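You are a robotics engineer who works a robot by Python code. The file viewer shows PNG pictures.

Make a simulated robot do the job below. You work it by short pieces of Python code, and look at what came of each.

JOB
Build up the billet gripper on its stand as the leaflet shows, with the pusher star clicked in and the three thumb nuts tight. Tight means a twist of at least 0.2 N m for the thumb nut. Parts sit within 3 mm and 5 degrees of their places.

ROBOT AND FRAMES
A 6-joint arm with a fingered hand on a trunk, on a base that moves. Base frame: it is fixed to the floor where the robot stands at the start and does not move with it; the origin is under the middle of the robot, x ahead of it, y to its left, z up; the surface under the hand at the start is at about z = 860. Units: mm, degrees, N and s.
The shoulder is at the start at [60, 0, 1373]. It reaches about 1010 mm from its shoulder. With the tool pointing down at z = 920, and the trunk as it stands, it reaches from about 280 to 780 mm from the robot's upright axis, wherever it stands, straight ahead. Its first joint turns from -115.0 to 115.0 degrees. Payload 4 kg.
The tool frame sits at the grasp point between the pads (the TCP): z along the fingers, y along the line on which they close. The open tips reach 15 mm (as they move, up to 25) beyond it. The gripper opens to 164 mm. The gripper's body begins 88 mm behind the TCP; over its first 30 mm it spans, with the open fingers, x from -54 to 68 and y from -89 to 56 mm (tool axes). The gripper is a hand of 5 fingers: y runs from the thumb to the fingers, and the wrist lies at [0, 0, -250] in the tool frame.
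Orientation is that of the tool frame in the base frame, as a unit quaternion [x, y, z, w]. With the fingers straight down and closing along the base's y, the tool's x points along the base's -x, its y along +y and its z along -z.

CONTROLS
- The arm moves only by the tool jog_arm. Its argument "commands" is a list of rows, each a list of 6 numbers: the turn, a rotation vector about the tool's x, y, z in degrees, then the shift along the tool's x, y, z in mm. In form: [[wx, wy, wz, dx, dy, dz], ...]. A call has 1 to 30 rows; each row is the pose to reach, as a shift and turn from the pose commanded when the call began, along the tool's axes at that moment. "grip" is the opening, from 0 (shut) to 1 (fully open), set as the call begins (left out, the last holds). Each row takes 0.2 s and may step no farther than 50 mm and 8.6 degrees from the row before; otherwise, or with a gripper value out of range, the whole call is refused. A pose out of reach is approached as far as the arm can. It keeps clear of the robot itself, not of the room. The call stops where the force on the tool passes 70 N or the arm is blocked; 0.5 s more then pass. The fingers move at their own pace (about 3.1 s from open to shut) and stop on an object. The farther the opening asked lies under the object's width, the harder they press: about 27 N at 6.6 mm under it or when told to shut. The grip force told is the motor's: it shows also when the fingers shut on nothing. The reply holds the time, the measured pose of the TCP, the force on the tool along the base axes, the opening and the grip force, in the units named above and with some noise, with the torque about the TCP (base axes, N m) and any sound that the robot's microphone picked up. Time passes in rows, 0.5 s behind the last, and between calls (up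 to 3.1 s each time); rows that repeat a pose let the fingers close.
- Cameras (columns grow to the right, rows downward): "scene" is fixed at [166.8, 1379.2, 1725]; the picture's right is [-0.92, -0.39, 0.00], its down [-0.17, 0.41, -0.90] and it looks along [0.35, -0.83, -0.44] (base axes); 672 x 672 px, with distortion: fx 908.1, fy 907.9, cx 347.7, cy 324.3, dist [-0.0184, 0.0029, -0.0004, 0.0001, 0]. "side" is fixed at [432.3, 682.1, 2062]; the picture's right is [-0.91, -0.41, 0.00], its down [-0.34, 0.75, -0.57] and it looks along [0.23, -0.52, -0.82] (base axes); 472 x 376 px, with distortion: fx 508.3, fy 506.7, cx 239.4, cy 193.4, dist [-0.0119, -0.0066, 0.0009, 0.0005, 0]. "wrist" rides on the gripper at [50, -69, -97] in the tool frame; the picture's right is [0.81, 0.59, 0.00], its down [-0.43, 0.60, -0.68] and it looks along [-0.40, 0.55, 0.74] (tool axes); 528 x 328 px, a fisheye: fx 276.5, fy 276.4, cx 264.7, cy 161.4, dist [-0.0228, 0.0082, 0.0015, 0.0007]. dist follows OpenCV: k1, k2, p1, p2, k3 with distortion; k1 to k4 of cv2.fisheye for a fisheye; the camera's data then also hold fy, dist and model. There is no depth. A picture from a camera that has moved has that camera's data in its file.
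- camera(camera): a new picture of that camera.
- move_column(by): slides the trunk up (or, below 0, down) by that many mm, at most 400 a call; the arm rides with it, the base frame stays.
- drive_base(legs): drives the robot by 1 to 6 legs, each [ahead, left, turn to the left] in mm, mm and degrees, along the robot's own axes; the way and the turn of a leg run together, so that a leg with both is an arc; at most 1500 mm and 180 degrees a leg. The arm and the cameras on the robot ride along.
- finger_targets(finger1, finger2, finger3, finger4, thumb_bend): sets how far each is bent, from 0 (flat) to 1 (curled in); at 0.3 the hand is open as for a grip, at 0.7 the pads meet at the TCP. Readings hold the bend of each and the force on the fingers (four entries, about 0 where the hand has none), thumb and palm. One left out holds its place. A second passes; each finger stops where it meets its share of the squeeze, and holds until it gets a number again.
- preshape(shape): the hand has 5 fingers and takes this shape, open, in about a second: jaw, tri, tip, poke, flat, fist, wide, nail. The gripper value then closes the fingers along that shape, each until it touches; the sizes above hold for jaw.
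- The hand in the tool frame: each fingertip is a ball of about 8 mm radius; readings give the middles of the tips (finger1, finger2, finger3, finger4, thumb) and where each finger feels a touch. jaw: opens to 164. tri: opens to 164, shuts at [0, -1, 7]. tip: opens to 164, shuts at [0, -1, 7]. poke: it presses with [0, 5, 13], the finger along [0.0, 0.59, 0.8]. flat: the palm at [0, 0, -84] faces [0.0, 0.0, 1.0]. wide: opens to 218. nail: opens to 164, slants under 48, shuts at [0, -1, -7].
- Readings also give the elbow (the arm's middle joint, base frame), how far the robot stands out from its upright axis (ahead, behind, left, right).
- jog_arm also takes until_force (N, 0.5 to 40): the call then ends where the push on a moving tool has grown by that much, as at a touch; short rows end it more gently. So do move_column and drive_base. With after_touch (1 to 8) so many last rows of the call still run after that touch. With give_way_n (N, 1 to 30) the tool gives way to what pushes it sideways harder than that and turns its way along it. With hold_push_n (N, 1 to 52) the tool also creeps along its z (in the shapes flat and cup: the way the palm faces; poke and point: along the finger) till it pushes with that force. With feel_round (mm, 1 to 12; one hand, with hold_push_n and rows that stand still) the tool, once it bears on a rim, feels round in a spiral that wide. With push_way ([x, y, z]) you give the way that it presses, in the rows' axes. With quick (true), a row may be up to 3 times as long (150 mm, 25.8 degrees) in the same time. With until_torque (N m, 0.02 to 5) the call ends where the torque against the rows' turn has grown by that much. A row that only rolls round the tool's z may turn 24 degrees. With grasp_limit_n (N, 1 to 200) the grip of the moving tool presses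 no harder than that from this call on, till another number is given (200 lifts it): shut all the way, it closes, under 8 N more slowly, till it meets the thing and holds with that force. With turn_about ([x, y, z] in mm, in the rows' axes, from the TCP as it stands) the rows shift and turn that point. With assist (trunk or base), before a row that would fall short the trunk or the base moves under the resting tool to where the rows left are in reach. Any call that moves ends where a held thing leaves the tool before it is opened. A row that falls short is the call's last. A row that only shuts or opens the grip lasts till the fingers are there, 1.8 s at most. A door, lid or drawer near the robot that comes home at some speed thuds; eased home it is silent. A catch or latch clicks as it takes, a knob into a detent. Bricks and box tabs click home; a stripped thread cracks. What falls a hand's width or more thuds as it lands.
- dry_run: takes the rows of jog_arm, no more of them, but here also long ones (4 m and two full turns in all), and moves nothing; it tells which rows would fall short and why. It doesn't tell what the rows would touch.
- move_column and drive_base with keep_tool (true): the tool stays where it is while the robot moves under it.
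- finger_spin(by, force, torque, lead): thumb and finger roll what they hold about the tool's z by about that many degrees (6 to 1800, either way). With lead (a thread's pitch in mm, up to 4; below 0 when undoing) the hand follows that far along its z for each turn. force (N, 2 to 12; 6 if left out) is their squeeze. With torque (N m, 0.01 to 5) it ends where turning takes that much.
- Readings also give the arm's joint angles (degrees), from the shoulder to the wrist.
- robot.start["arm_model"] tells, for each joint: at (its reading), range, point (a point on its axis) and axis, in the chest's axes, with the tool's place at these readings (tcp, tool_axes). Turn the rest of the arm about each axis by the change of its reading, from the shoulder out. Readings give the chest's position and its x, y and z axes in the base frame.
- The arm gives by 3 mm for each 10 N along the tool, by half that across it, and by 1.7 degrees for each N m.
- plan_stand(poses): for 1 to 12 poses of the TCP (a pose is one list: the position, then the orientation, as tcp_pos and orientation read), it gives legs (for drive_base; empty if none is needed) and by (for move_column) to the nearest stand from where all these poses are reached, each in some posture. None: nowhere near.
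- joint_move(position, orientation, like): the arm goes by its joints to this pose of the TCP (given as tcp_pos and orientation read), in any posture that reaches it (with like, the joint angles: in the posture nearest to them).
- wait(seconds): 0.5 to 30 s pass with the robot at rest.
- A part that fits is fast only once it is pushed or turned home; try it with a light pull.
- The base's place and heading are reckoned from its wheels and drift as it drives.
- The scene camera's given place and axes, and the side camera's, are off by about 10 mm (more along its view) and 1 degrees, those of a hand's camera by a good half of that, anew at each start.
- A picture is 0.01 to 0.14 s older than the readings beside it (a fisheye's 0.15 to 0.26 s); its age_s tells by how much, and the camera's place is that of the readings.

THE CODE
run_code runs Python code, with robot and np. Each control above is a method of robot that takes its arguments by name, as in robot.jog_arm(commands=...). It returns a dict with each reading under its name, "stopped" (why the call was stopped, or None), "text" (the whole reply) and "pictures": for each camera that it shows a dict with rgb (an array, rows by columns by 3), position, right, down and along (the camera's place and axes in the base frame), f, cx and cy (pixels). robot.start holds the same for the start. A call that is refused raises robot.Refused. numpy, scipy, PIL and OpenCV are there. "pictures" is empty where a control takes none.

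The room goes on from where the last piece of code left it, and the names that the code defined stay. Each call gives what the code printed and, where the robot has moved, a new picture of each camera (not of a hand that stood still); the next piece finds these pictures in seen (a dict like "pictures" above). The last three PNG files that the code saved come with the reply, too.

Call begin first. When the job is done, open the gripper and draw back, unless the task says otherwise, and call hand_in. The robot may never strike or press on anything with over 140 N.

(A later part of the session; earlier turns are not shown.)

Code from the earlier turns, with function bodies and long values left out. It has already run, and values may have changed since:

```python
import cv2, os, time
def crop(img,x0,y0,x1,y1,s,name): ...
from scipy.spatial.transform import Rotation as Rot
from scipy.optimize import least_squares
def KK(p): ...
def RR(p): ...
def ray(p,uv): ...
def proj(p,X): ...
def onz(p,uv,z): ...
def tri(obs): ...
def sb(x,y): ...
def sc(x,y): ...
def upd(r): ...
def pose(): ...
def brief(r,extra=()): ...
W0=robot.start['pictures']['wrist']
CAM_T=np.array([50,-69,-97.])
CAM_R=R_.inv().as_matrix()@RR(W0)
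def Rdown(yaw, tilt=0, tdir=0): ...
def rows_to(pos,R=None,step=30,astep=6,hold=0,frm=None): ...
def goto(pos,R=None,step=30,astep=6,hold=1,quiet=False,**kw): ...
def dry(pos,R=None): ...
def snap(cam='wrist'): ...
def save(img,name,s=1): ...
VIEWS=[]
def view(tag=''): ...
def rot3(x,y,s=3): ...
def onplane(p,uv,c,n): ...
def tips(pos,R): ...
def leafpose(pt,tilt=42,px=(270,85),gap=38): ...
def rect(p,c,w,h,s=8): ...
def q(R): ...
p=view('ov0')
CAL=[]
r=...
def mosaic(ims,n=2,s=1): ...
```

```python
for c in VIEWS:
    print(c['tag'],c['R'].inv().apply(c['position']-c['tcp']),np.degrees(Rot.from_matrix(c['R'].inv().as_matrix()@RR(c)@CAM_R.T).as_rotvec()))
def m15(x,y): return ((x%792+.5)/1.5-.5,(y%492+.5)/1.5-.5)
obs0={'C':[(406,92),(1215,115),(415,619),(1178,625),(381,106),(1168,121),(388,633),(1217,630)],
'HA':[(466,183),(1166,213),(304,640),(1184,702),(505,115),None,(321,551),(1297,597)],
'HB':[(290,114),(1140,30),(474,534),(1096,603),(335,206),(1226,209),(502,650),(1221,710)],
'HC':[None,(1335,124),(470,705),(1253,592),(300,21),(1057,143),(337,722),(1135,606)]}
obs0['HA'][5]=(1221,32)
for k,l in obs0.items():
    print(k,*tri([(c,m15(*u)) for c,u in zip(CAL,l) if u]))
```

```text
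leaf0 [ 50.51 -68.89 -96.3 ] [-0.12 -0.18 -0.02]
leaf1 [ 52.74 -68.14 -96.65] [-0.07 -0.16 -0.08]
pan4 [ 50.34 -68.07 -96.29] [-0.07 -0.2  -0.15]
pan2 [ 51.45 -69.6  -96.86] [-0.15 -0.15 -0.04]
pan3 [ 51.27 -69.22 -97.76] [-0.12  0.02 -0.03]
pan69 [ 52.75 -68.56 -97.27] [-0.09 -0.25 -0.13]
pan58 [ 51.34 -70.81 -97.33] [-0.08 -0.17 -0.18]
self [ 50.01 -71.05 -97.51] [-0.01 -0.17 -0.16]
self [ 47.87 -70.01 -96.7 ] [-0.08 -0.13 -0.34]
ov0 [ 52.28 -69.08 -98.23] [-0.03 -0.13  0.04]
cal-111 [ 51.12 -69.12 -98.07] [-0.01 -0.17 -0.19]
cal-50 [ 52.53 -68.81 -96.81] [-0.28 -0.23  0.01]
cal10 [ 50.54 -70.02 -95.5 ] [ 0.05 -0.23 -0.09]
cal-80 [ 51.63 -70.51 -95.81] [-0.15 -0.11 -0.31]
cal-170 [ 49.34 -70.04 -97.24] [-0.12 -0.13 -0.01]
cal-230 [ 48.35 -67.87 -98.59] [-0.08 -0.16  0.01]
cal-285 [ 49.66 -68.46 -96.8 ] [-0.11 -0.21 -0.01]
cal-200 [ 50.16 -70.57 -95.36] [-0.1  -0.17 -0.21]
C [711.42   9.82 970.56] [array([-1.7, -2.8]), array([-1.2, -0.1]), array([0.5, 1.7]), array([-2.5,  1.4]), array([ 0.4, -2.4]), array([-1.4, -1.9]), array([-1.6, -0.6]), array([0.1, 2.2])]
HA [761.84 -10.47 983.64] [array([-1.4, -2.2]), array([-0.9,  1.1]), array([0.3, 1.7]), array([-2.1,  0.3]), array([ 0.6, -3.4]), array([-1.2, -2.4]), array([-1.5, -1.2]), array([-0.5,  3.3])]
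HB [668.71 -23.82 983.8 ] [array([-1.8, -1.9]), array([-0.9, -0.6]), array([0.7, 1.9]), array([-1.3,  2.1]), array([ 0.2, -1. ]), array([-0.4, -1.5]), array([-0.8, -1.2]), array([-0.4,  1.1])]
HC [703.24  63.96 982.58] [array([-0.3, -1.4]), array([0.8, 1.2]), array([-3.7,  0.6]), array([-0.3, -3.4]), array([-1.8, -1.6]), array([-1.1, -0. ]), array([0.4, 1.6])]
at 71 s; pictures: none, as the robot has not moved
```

```python
from scipy import ndimage as ndi
def gray(p): return p['rgb'].astype(np.float32).mean(2)
def samp(img,uv): 
    uv=np.asarray(uv); return ndi.map_coordinates(img,[uv[...,1],uv[...,0]],order=3,mode='nearest')
def ortho(p,c,half,s=8,img=None):
    # plan view at height c[2]; picture up = +x, left = +y
    n=int(2*half*s); a=(np.arange(n)-(n-1)/2)/s
    G=np.zeros((n,n,3)); G[...,0]=c[0]-a[:,None]; G[...,1]=c[1]-a[None,:]; G[...,2]=c[2]
    uv=proj(p,G.reshape(-1,3)).reshape(n,n,2).astype(np.float32)
    return cv2.remap(p['rgb'] if img is None else img,uv[...,0],uv[...,1],cv2.INTER_CUBIC)
def opx(c,half,s,X):
    n=int(2*half*s); X=np.array(X); return np.stack([(n-1)/2-(X[...,1]-c[1])*s,(n-1)/2-(X[...,0]-c[0])*s],-1)
def fit_circle(p,c,r0,pol,win=2.5,img=None,fixr=False,arc=None,it=3):
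    g=gray(p) if img is None else img; c=np.array(c,float); r=r0
    th=np.linspace(0,2*np.pi,48,endpoint=False) if arc is None else np.radians(np.linspace(arc[0],arc[1],40))
    D=np.c_[np.cos(th),np.sin(th),0*th]
    for i in range(it):
        rs=r+np.linspace(-win,win,51)
        uv=proj(p,(c+D[:,None,:]*rs[None,:,None]).reshape(-1,3)).reshape(len(th),-1,2)
        pr=samp(g,uv); gr=np.gradient(ndi.gaussian_filter1d(pr,1.5,axis=1),axis=1); gr=gr*pol if pol else np.abs(gr)
        k=gr.argmax(1); w=gr.max(1); ok=(k>0)&(k<50)&(w>0.25*np.median(w))
        E=c[:2]+D[ok,:2]*rs[k[ok],None]
        f=lambda x:np.linalg.norm(E-x[:2],axis=1)-(r0 if fixr else x[2])
        s=least_squares(f,[c[0],c[1],r],loss='cauchy',f_scale=0.2)
        c[:2]=s.x[:2]; r=r0 if fixr else s.x[2]; win=max(1.2,win*0.7)
    return c,r,np.median(np.abs(s.fun))
def inimg(uv,m=10): return m<uv[0]<527-m and m<uv[1]<327-m
G0={'C':np.array([711.4,9.8,970.6]),'HA':np.array([761.8,-10.5,983.6]),'HB':np.array([668.7,-23.8,983.8]),'HC':np.array([703.2,64,982.6])}
OBS=[];tiles=[]
for k,l in obs0.items():
    for i,(c,u) in enumerate(zip(CAL,l)):
        if u is None: tiles.append(np.zeros((144,144,3),np.uint8)); continue
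        x=onz(c,m15(*u),G0[k][2]); x,r_,e=fit_circle(c,x,7 if k=='C' else 5,1)
        OBS.append((i,k,proj(c,x))); print(k,i,x,round(r_,2),round(e,2))
        t=ortho(c,x,12,6).copy(); cv2.circle(t,(72,72),int(r_*6),(255,0,0),1); tiles.append(t)
save(mosaic(tiles,8),'a.png')
save(mosaic([ortho(c,[711,10,983],100,2.5) for c in CAL[:6]],3),'b.png')
```

```text
C 0 [713.42   8.87 970.6 ] 7.6 0.15
C 1 [711.46  10.37 970.6 ] 7.5 0.1
C 2 [711.23   8.29 970.6 ] 7.72 0.18
C 3 [711.1   12.12 970.6 ] 7.61 0.15
C 4 [710.26   8.14 970.6 ] 7.33 0.24
C 5 [709.87   8.93 970.6 ] 7.33 0.14
C 6 [710.16   9.56 970.6 ] 7.26 0.14
C 7 [713.04  11.32 970.6 ] 7.45 0.2
HA 0 [764.27 -11.74 983.6 ] 5.52 0.14
HA 1 [761.23  -9.57 983.6 ] 5.33 0.14
HA 2 [761.22 -11.84 983.6 ] 5.48 0.06
HA 3 [762.45  -8.24 983.6 ] 5.33 0.1
HA 4 [760.48 -12.35 983.6 ] 5.61 0.09
HA 5 [759.95 -11.21 983.6 ] 5.56 0.06
HA 6 [760.43 -10.42 983.6 ] 5.54 0.05
HA 7 [764.22  -8.82 983.6 ] 5.49 0.1
HB 0 [670.38 -24.92 983.8 ] 5.52 0.1
HB 1 [669.16 -23.31 983.8 ] 5.59 0.05
HB 2 [668.84 -25.32 983.8 ] 5.54 0.06
HB 3 [667.11 -21.83 983.8 ] 5.35 0.1
HB 4 [667.58 -24.95 983.8 ] 5.39 0.1
HB 5 [667.19 -24.61 983.8 ] 5.34 0.1
HB 6 [667.36 -23.76 983.8 ] 5.42 0.05
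HB 7 [669.83 -22.75 983.8 ] 5.24 0.13
HC 1 [704.34  64.19 982.6 ] 5.59 0.09
HC 2 [703.59  62.34 982.6 ] 5.46 0.08
HC 3 [703.78  67.1  982.6 ] 5.55 0.05
HC 4 [702.25  61.77 982.6 ] 5.55 0.09
HC 5 [701.44  62.83 982.6 ] 5.45 0.06
HC 6 [702.    64.05 982.6 ] 5.62 0.09
HC 7 [704.01  65.88 982.6 ] 5.45 0.07
at 71 s; pictures: a.png, b.png
```

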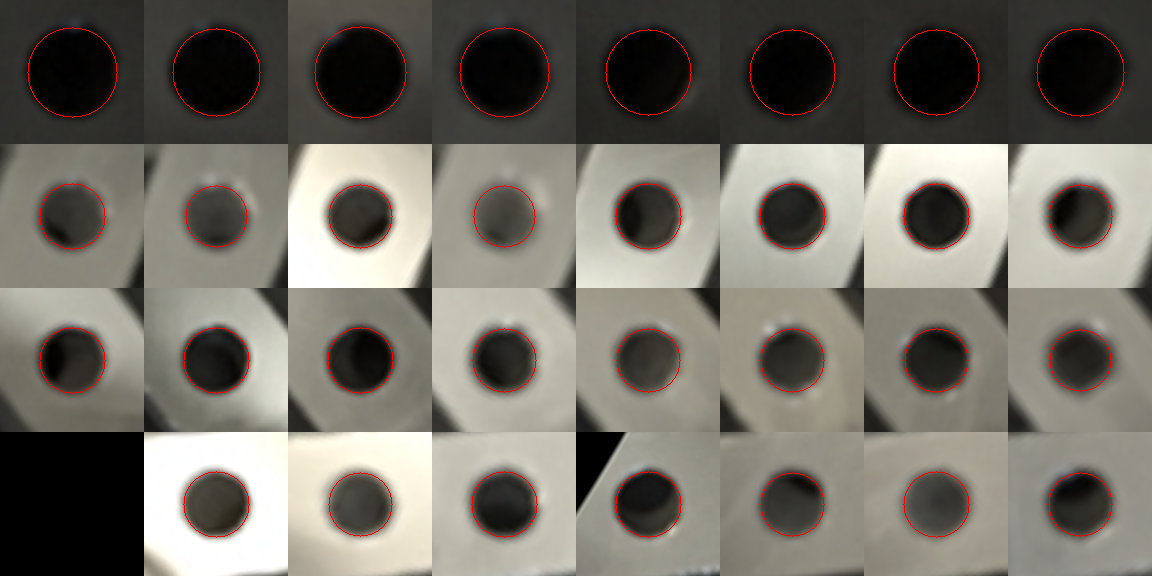

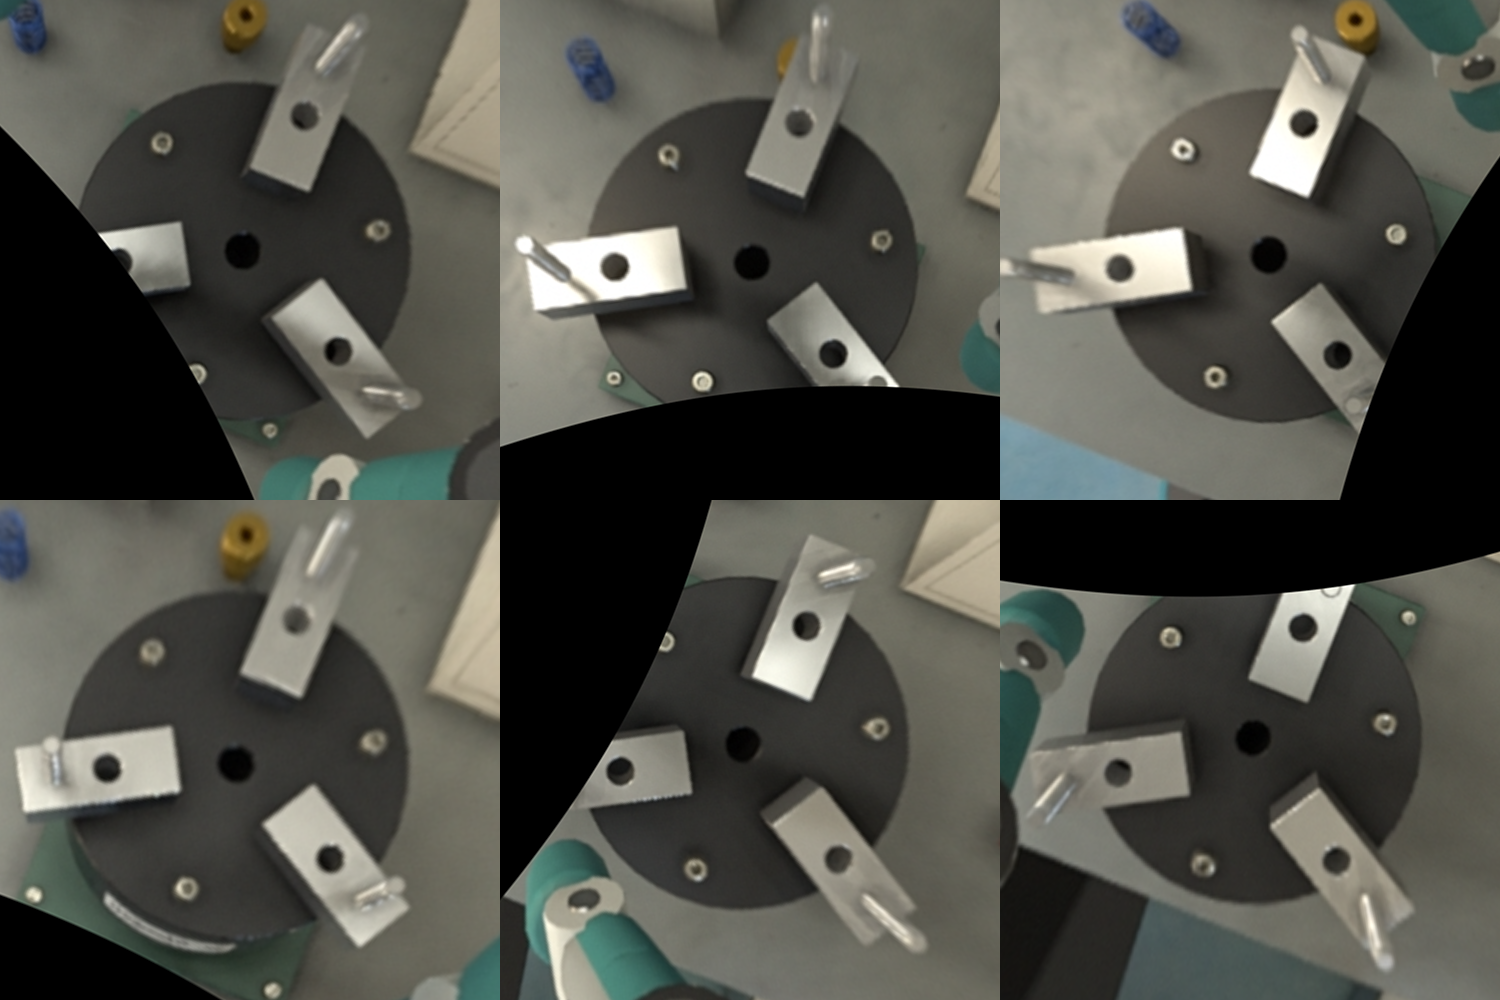

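```python
C0=np.array([711.,10,975])
def look(pt,R,dist,px=(268,110)):
    pc=dict(W0);pc.update(position=np.zeros(3),right=CAM_R[:,0],down=CAM_R[:,1],along=CAM_R[:,2])
    return np.array(pt)-R.apply(ray(pc,px))*dist-R.apply(CAM_T)
plan=[(-150,20,50,220),(-150,20,230,230),(-90,22,140,230),(-90,0,0,330),(-40,20,50,240),(-40,20,230,230),(-100,0,0,215),(-220,20,140,230),(-220,0,0,300)]
for yaw,tl,td,d in plan:
    R=Rdown(yaw,tl,td); t=look(C0,R,d); print(yaw,tl,td,t,tips(t,R)[:,2].min().round())
for yaw,tl,td,d in plan:
    R=Rdown(yaw,tl,td); t=look(C0,R,d)
    if tips(t,R)[:,2].min()<1035: t[2]+=1035-tips(t,R)[:,2].min()
    goto(pose()[0]+[0,0,30],quiet=True)
    r=goto(t+[0,0,30],R,astep=8,quiet=True)
    if r['stopped']: break
    r=goto(t,R,hold=2,quiet=True)
    CAL.append(view(f'cal{yaw}')); print(yaw,r['tcp_pos'],r['joint angles'])
save(mosaic([c['rgb'] for c in CAL[8:]],3,1),'a.png')
```

```text
-150 20 50 [ 691.05   16.25 1067.73] 1036.0
-150 20 230 [ 732.7    70.64 1057.71] 1028.0
-90 22 140 [ 710.49    3.74 1079.64] 1039.0
-90 0 0 [ 636.89   59.16 1158.33] 1151.0
-40 20 50 [ 649.37  -29.04 1063.44] 1027.0
-40 20 230 [ 699.42   25.93 1077.97] 1046.0
-100 0 0 [ 689.67   28.59 1060.64] 1053.0
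-220 20 140 [ 770.29    0.38 1060.92] 1033.0
-220 0 0 [ 781.03   31.   1132.85] 1125.0
-150 [689.0, 16.8, 1066.7] [32.9, 30.4, 0.0, 126.4, 36.6, 33.8, -26.6]
-150 [735.5, 71.4, 1064.9] [-1.0, 31.7, 0.0, 124.0, -33.4, 36.1, 69.4]
-90 [709.6, 3.9, 1080.3] [20.2, 38.7, 0.0, 107.0, -0.3, 56.0, -40.8]
-90 [635.9, 59.2, 1158.2] [21.6, 4.9, 0.0, 140.8, 0.3, 34.2, -42.8]
-40 [647.2, -27.7, 1072.7] [41.2, 30.8, 0.0, 123.7, 31.6, 37.8, -139.7]
-40 [699.1, 25.7, 1078.3] [6.8, 28.6, 0.0, 126.6, -35.8, 34.8, -46.3]
-100 [689.6, 28.5, 1060.7] [19.5, 27.3, 0.0, 129.9, 0.4, 23.0, -31.2]
-220 [770.9, -0.9, 1063.9] [16.4, 44.8, 0.0, 97.6, 1.2, 57.6, 91.9]
-220 [781.3, 31.7, 1133.6] [11.9, 24.0, 0.0, 118.1, 0.4, 37.6, 96.4]
at 105 s; pictures: scene, wrist, side, a.png
```

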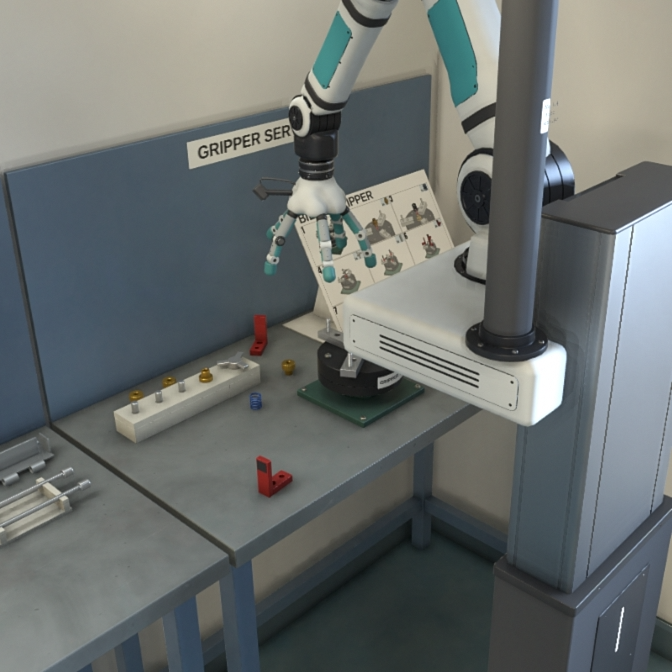

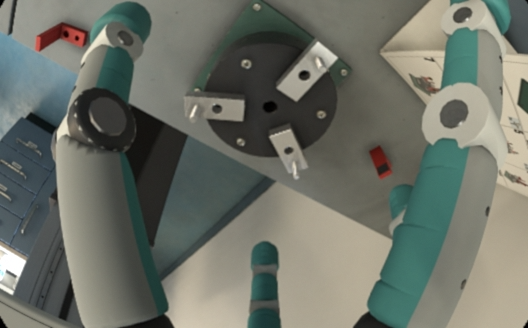

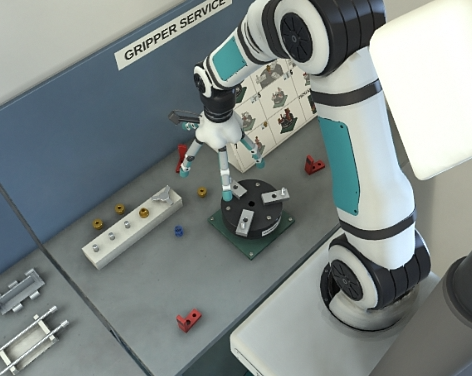

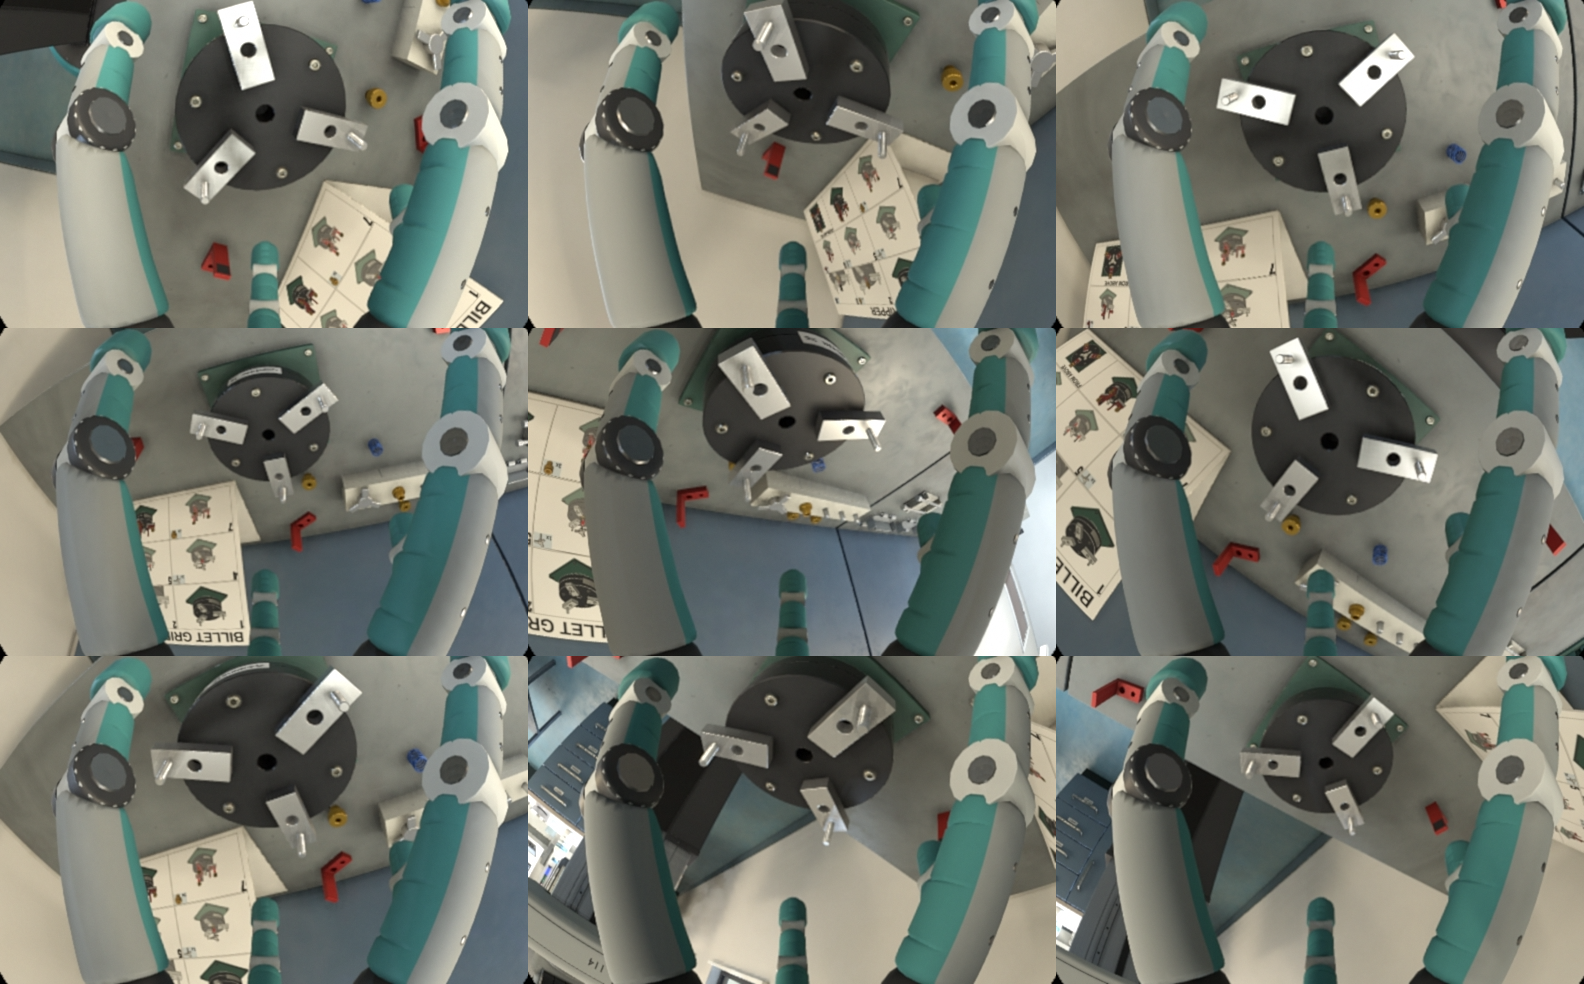

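```python
def coarse_circle(p,c,r0,pol,rng=6,img=None):
    g=gray(p) if img is None else img
    s=3; half=r0+rng+3; o=ortho(p,c,half,s,g)
    n=int(2*(r0+2.5)*s)|1; a=(np.arange(n)-n//2)/s; rr=np.hypot(*np.meshgrid(a,a))
    T=np.where((rr>r0+0.3)&(rr<r0+2),1.,0); T/=T.sum(); T2=np.where((rr<r0-0.3)&(rr>r0-2),1.,0); T-=T2/T2.sum()
    m=cv2.filter2D(np.log(np.maximum(o,0)+15),-1,(T*pol).astype(np.float32)); N=o.shape[0]; b=(np.arange(N)-(N-1)/2)/s
    m[np.hypot(*np.meshgrid(b,b))>rng]=-9
    i,j=np.unravel_index(m.argmax(),m.shape); return np.array([c[0]-b[i],c[1]-b[j],c[2]])
def around(c,r,az,z): return np.array([c[0]+r*np.cos(np.radians(az)),c[1]+r*np.sin(np.radians(az)),z])
for k,az in (('SA',38.5),('SB',-81.5),('SC',158.5)): G0[k]=around(G0['C'],56,az,972)
RAD={'C':(7.5,1),'HA':(5.5,1),'HB':(5.5,1),'HC':(5.5,1),'SA':(4.7,-1),'SB':(4.7,-1),'SC':(4.7,-1)}
def detect(views,G):
    O=[];tiles=[]
    for k in RAD:
        for i,c in enumerate(views):
            t=np.zeros((80,80,3),np.uint8)
            if inimg(proj(c,G[k]),9):
                try:
                    x=coarse_circle(c,G[k],*RAD[k]); x,r_,e=fit_circle(c,x,*RAD[k],win=1.5)
                    t=ortho(c,x,10,4).copy(); good=e<0.35 and abs(r_-RAD[k][0])<0.7
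                    cv2.circle(t,(40,40),int(r_*4),(0,255,0) if good else (255,0,0),1)
                    if good: O.append((i,k,proj(c,x)))
                except Exception as ex: pass
            tiles.append(t)
    return O,tiles
OBS,tiles=detect(CAL,G0); save(mosaic(tiles,len(CAL)),'a.png'); print(len(OBS))
CAM_R0=np.array([[0.81,0.59,0],[-0.43,0.60,-0.68],[-0.40,0.55,0.74]]).T
CAM_R0=Rot.concatenate([c['R'].inv()*Rot.from_matrix(RR(c)) for c in VIEWS]).mean().as_matrix()
CAM_T0=np.mean([c['R'].inv().apply(c['position']-c['tcp']) for c in VIEWS],0); print(CAM_R0.T.round(4).tolist(),CAM_T0)
def toolpose(c,mode):
    Rc=Rot.from_matrix(RR(c)@CAM_R0.T); pc=c['position']-Rc.apply(CAM_T0)
    if mode=='cam': return pc,Rc
    if mode=='tcp': return c['tcp'],c['R']
    return (pc+c['tcp'])/2,Rot.concatenate([Rc,c['R']]).mean()
def mkcam(c,p,R,m):
    d=dict(c); M=R.as_matrix()@Rot.from_rotvec(np.radians(m[3:6])).as_matrix()@CAM_R0
    d.update(position=p+R.apply(CAM_T0+m[:3]),right=M[:,0],down=M[:,1],along=M[:,2]); return d
KEYS=list(RAD)
def ba(views,O,mode,pert=None):
    TP=[toolpose(c,mode) for c in views]; nk=len(KEYS)
    def f(x):
        m=x[:6];X=x[6:6+3*nk].reshape(-1,3);res=[];cams=[]
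        for i,(c,(p,R)) in enumerate(zip(views,TP)):
            if pert:
                e=x[6+3*nk+6*i:][:6]; p=p+e[:3]; R=Rot.from_rotvec(np.radians(e[3:]))*R
            cams.append(proj(mkcam(c,p,R,m),X))
        res=[(cams[i][KEYS.index(k)]-uv)/0.25 for i,k,uv in O]
        res=np.concatenate(res)
        if pert: res=np.r_[res,(x[6+3*nk:].reshape(-1,6)/np.array([pert[0]]*3+[pert[1]]*3)).ravel()]
        return np.r_[res,m[:3]/8,m[3:]/0.8]
    x0=np.r_[np.zeros(6),np.concatenate([G0[k] for k in KEYS]),np.zeros(6*len(views) if pert else 0)]
    s=least_squares(f,x0,loss='soft_l1',f_scale=2 if pert else 5)
    cov=np.linalg.inv(s.jac.T@s.jac)
    print(mode,pert,'rms px',np.sqrt(np.mean((s.fun[:2*len(O)]*0.25)**2)).round(3),'mount',s.x[:6],'sd',np.sqrt(np.diag(cov))[:6])
    return s
for mode in ('cam','tcp','avg'):
    s=ba(CAL,OBS,mode); print(s.x[6:27].reshape(-1,3)[:4].round(1).tolist())
```

```text
112
[[0.8089, 0.5879, 0.0002], [-0.4323, 0.595, -0.6776], [-0.3985, 0.548, 0.7354]] [ 50.65 -69.37 -96.72]
cam None rms px 0.848 mount [ 9.57 -8.75 -1.48  0.21 -0.61  0.34] sd [0.21 0.21 0.42 0.05 0.05 0.08]
[[710.7, 10.5, 948.8], [767.4, -12.5, 963.2], [662.4, -27.1, 963.5], [702.0, 71.0, 963.4]]
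tcp None rms px 0.691 mount [ 7.49 -7.15  1.07  0.45 -0.75 -0.32] sd [0.19 0.19 0.37 0.05 0.05 0.07]
[[711.1, 9.6, 949.1], [767.3, -12.4, 963.3], [663.9, -28.1, 963.7], [701.8, 69.1, 963.4]]
avg None rms px 0.594 mount [ 8.05 -7.61  0.39  0.32 -0.66 -0.04] sd [0.19 0.19 0.38 0.05 0.05 0.07]
[[711.0, 10.0, 949.2], [767.1, -12.3, 963.5], [663.4, -27.5, 963.7], [701.9, 69.8, 963.6]]
at 105 s; pictures: a.png
```

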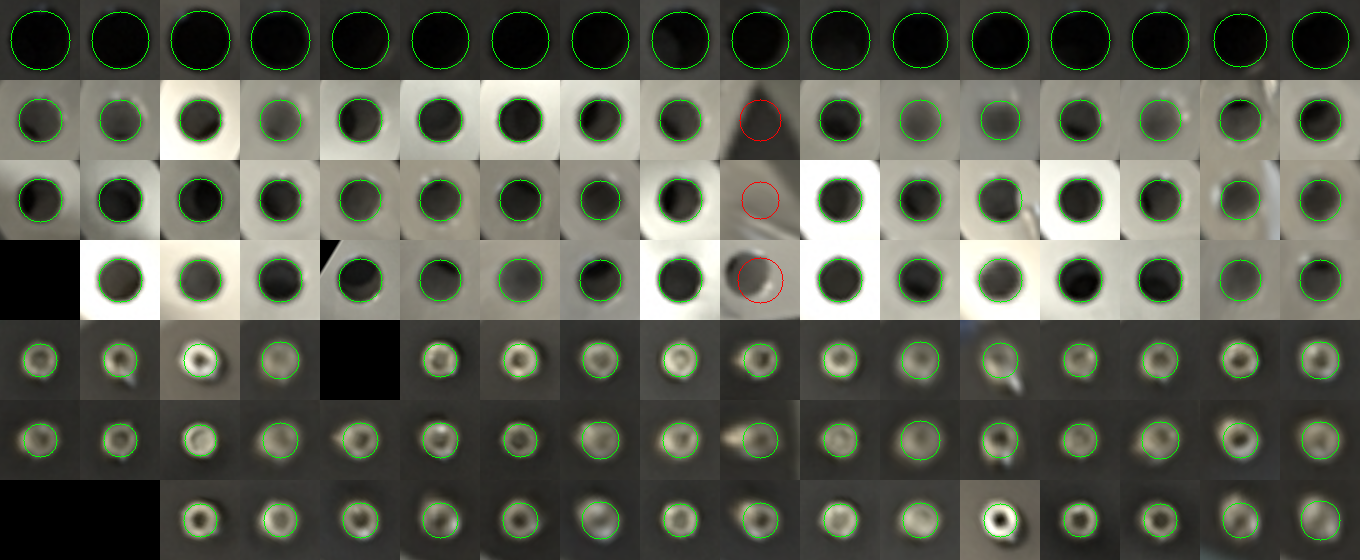

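```python
s=ba(CAL,OBS,'avg',(0.5,0.08))
MOUNT=s.x[:6].copy(); G1={k:s.x[6+3*i:9+3*i].copy() for i,k in enumerate(KEYS)}
for k in G1: print(k,G1[k], np.linalg.norm((G1[k]-G1['C'])[:2]).round(2), np.degrees(np.arctan2(*(G1[k]-G1['C'])[[1,0]])).round(2))
print(s.x[27:].reshape(-1,6))
def cam(c): return mkcam(c,*toolpose(c,'avg'),MOUNT)
def toolcam(c=None): return mkcam(c if c is not None else W0,np.zeros(3),Rot.identity(),MOUNT)
def drawball(img,pc,X,r,s,col=(255,0,0)):
    X=np.array(X,float); d=X-pc['position']; L=np.linalg.norm(d); d/=L
    a=np.cross(d,[0.3,0.2,1]);a/=np.linalg.norm(a);b=np.cross(d,a); th=np.linspace(0,2*np.pi,40)
    k=np.sqrt(1-(r/L)**2); Pp=X-d*r*r/L+r*k*(np.cos(th)[:,None]*a+np.sin(th)[:,None]*b)
    drawpoly(img,pc,Pp,s,col)
def drawpoly(img,pc,Pp,s,col=(255,0,0),off=(0,0)):
    uv=(proj(pc,Pp).reshape(-1,2)-off+.5)*s-.5; cv2.polylines(img,[np.round(uv*16).astype(np.int32)],False,col,1,cv2.LINE_AA,4)
def up(p,s=3): return cv2.resize(p['rgb'],None,fx=s,fy=s,interpolation=cv2.INTER_CUBIC)
c=CAL[-1]; im=up(c)
for t in c['r']['fingertips']:
    drawball(im,toolcam(c),t,8,3); drawball(im,mkcam(c,np.zeros(3),Rot.identity(),np.zeros(6)),t,8,3,(255,255,0))
save(im,'a.png')
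```

```text
avg (0.5, 0.08) rms px 0.122 mount [ 6.75 -7.76  1.89  0.11 -0.45 -0.01] sd [0.57 0.61 1.15 0.08 0.08 0.22]
C [711.03  10.04 949.33] 0.0 0.0
HA [766.8  -12.22 963.62] 60.05 -21.76
HB [663.76 -27.23 963.61] 60.2 -141.74
HC [702.34  69.46 963.68] 60.05 98.32
SA [759.71  48.66 953.35] 62.13 38.43
SB [719.77 -51.34 953.47] 62.0 -81.9
SC [653.26  33.11 953.36] 62.21 158.24
[[-0.78 -0.15 -0.45 -0.01  0.04  0.03]
 [-0.11 -0.18  0.53  0.01 -0.02 -0.1 ]
 [-0.01  0.28  0.42  0.03  0.01 -0.05]
 [-0.77  0.41 -0.08  0.01  0.05  0.06]
 [ 0.89  0.21 -0.61  0.02 -0.03  0.09]
 [ 0.05 -0.13  0.91 -0.02  0.01  0.01]
 [ 0.38 -0.14 -0.3  -0.01 -0.02 -0.02]
 [-0.64  0.26  0.23 -0.02  0.02 -0.23]
 [ 0.9  -0.88  0.05 -0.04 -0.03  0.05]
 [-0.74 -0.17 -0.    0.01  0.04 -0.01]
 [ 0.01  0.25 -0.4   0.02  0.    0.01]
 [ 0.32 -0.13  0.09 -0.01 -0.03 -0.01]
 [-0.1  -0.57 -0.08 -0.02  0.    0.  ]
 [-0.1   0.45  0.2   0.03 -0.   -0.04]
 [ 0.98  0.06 -0.36 -0.01 -0.01  0.07]
 [-0.5  -0.27  0.11 -0.    0.02  0.  ]
 [ 0.39  0.57 -0.12  0.04 -0.02 -0.  ]]
at 105 s; pictures: a.png
```

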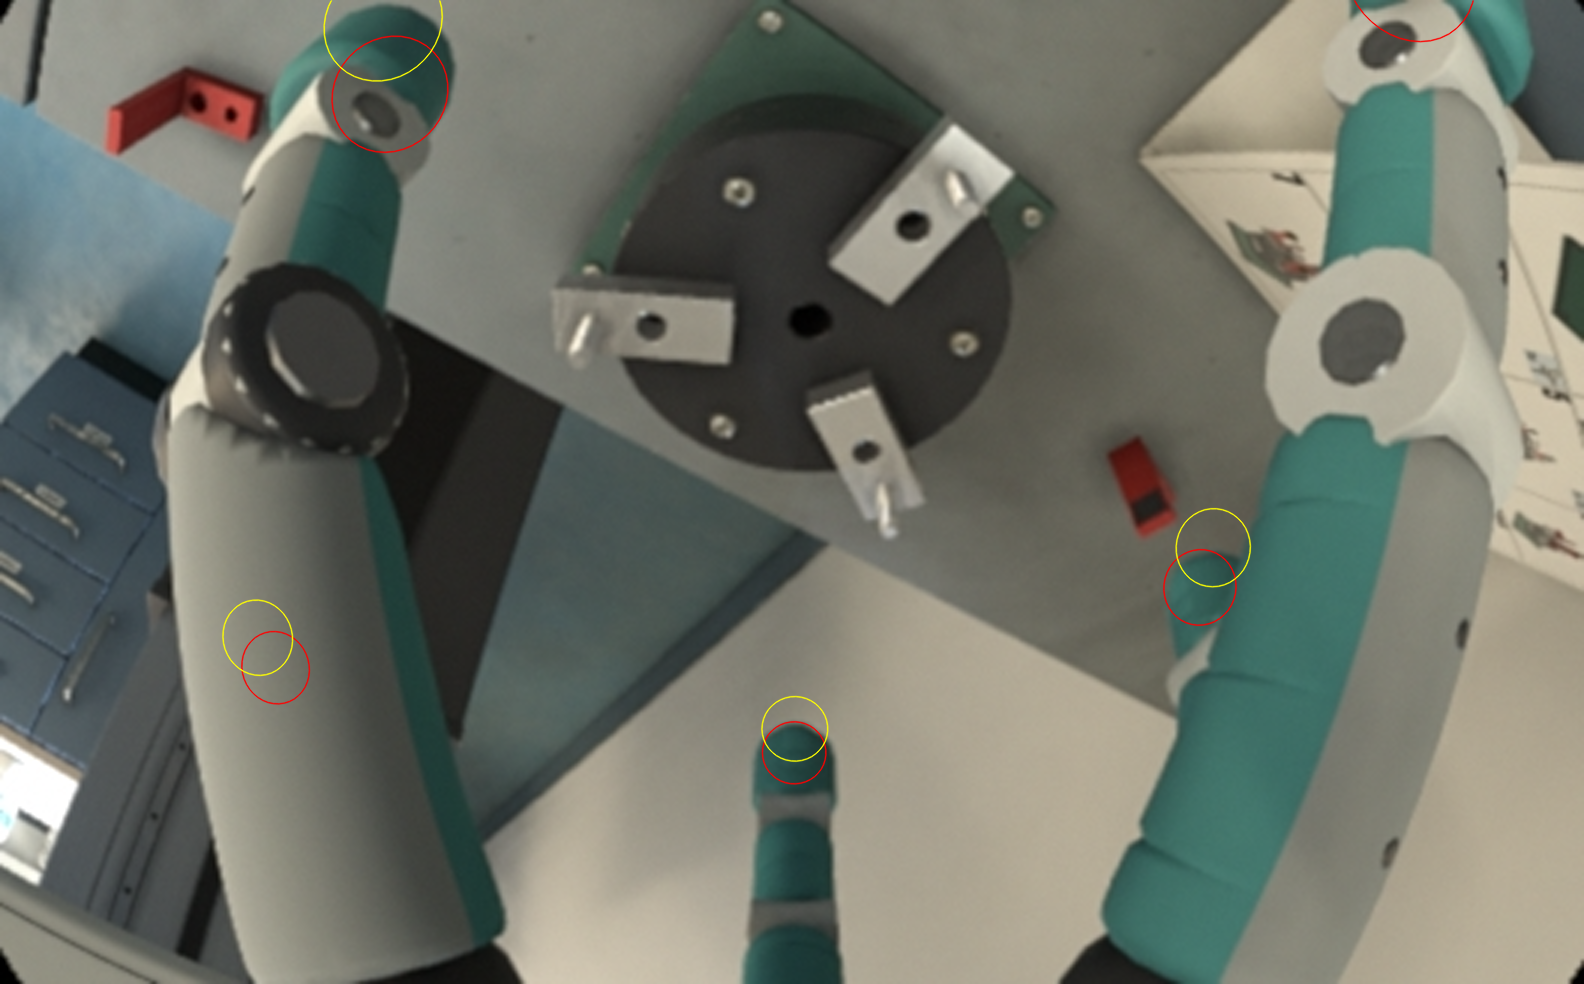

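```python
UU=np.array([np.cos(np.radians(-21.75)),np.sin(np.radians(-21.75)),0]);VV=np.array([-UU[1],UU[0],0]);ZZ=np.array([0,0,1.])
def uv2(u,v,z): return UU*u+VV*v+ZZ*z
def touv(X): X=np.array(X); return np.array([X@UU,X@VV,X[...,2]]).T
goto(pose()[0]+[0,0,10],Rdown(-111),astep=8,quiet=True)
SV=[]
for u,v,z,yaw in [(800,470,1010,-75),(830,570,1000,-75),(850,540,1000,-140),(850,420,1010,-30)]:
    r=goto(uv2(u,v,z+30),Rdown(yaw),astep=8,quiet=True)
    r=goto(uv2(u,v,z),Rdown(yaw),hold=2)
    if r['stopped']: break
    SV.append(view('sv')); print(r['joint angles'])
save(mosaic([c['rgb'] for c in SV[:2]],1,2.5),'a.png');save(mosaic([c['rgb'] for c in SV[2:]],1,2.5),'b.png')
```

```text
t=112.2 pos=[917.5, 142.8, 1009.3] q=[0.609, 0.793, -0.001, -0.001] F=[0.5, -0.8, -0.3] T=[-0.03, -0.02, 0.01] w=164.0 ff=0.1 stop=None mean force: [-0.31, 0.2, -0.5] | joints allow a turn about the tool's z of: [200.0, -140.0]
[-6.0, 48.2, 0.0, 98.9, 0.0, 33.0, -29.9]
t=114.6 pos=[983.7, 221.4, 1000.4] q=[0.608, 0.794, 0.002, 0.001] F=[-0.1, 0.4, 0.6] T=[-0.02, 0.0, 0.0] w=164.0 ff=0.1 stop=None mean force: [0.28, -0.2, -0.12] | joints allow a turn about the tool's z of: [190.0, -150.0]
[-15.1, 54.6, 0.0, 87.3, 0.4, 37.8, -21.1]
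t=117.8 pos=[989.3, 187.4, 1002.2] q=[0.939, 0.343, 0.0, 0.002] F=[0.0, 0.1, -0.2] T=[0.0, 0.0, -0.01] w=164.0 ff=0.1 stop=None mean force: [0.4, -0.2, -0.42] | joints allow a turn about the tool's z of: [130.0, -210.0]
[-11.9, 55.5, 0.0, 84.9, 0.0, 39.4, 40.8]
t=122.0 pos=[947.6, 74.2, 1009.7] q=[0.259, 0.966, 0.0, 0.002] F=[0.3, -0.3, -0.4] T=[-0.03, -0.02, 0.0] w=164.0 ff=0.0 stop=None mean force: [0.47, -0.14, -0.68] | joints allow a turn about the tool's z of: [250.0, -90.0]
[-0.5, 53.2, 0.0, 88.3, 0.0, 38.3, -80.4]
at 122 s; pictures: scene, wrist, side, a.png, b.png
```

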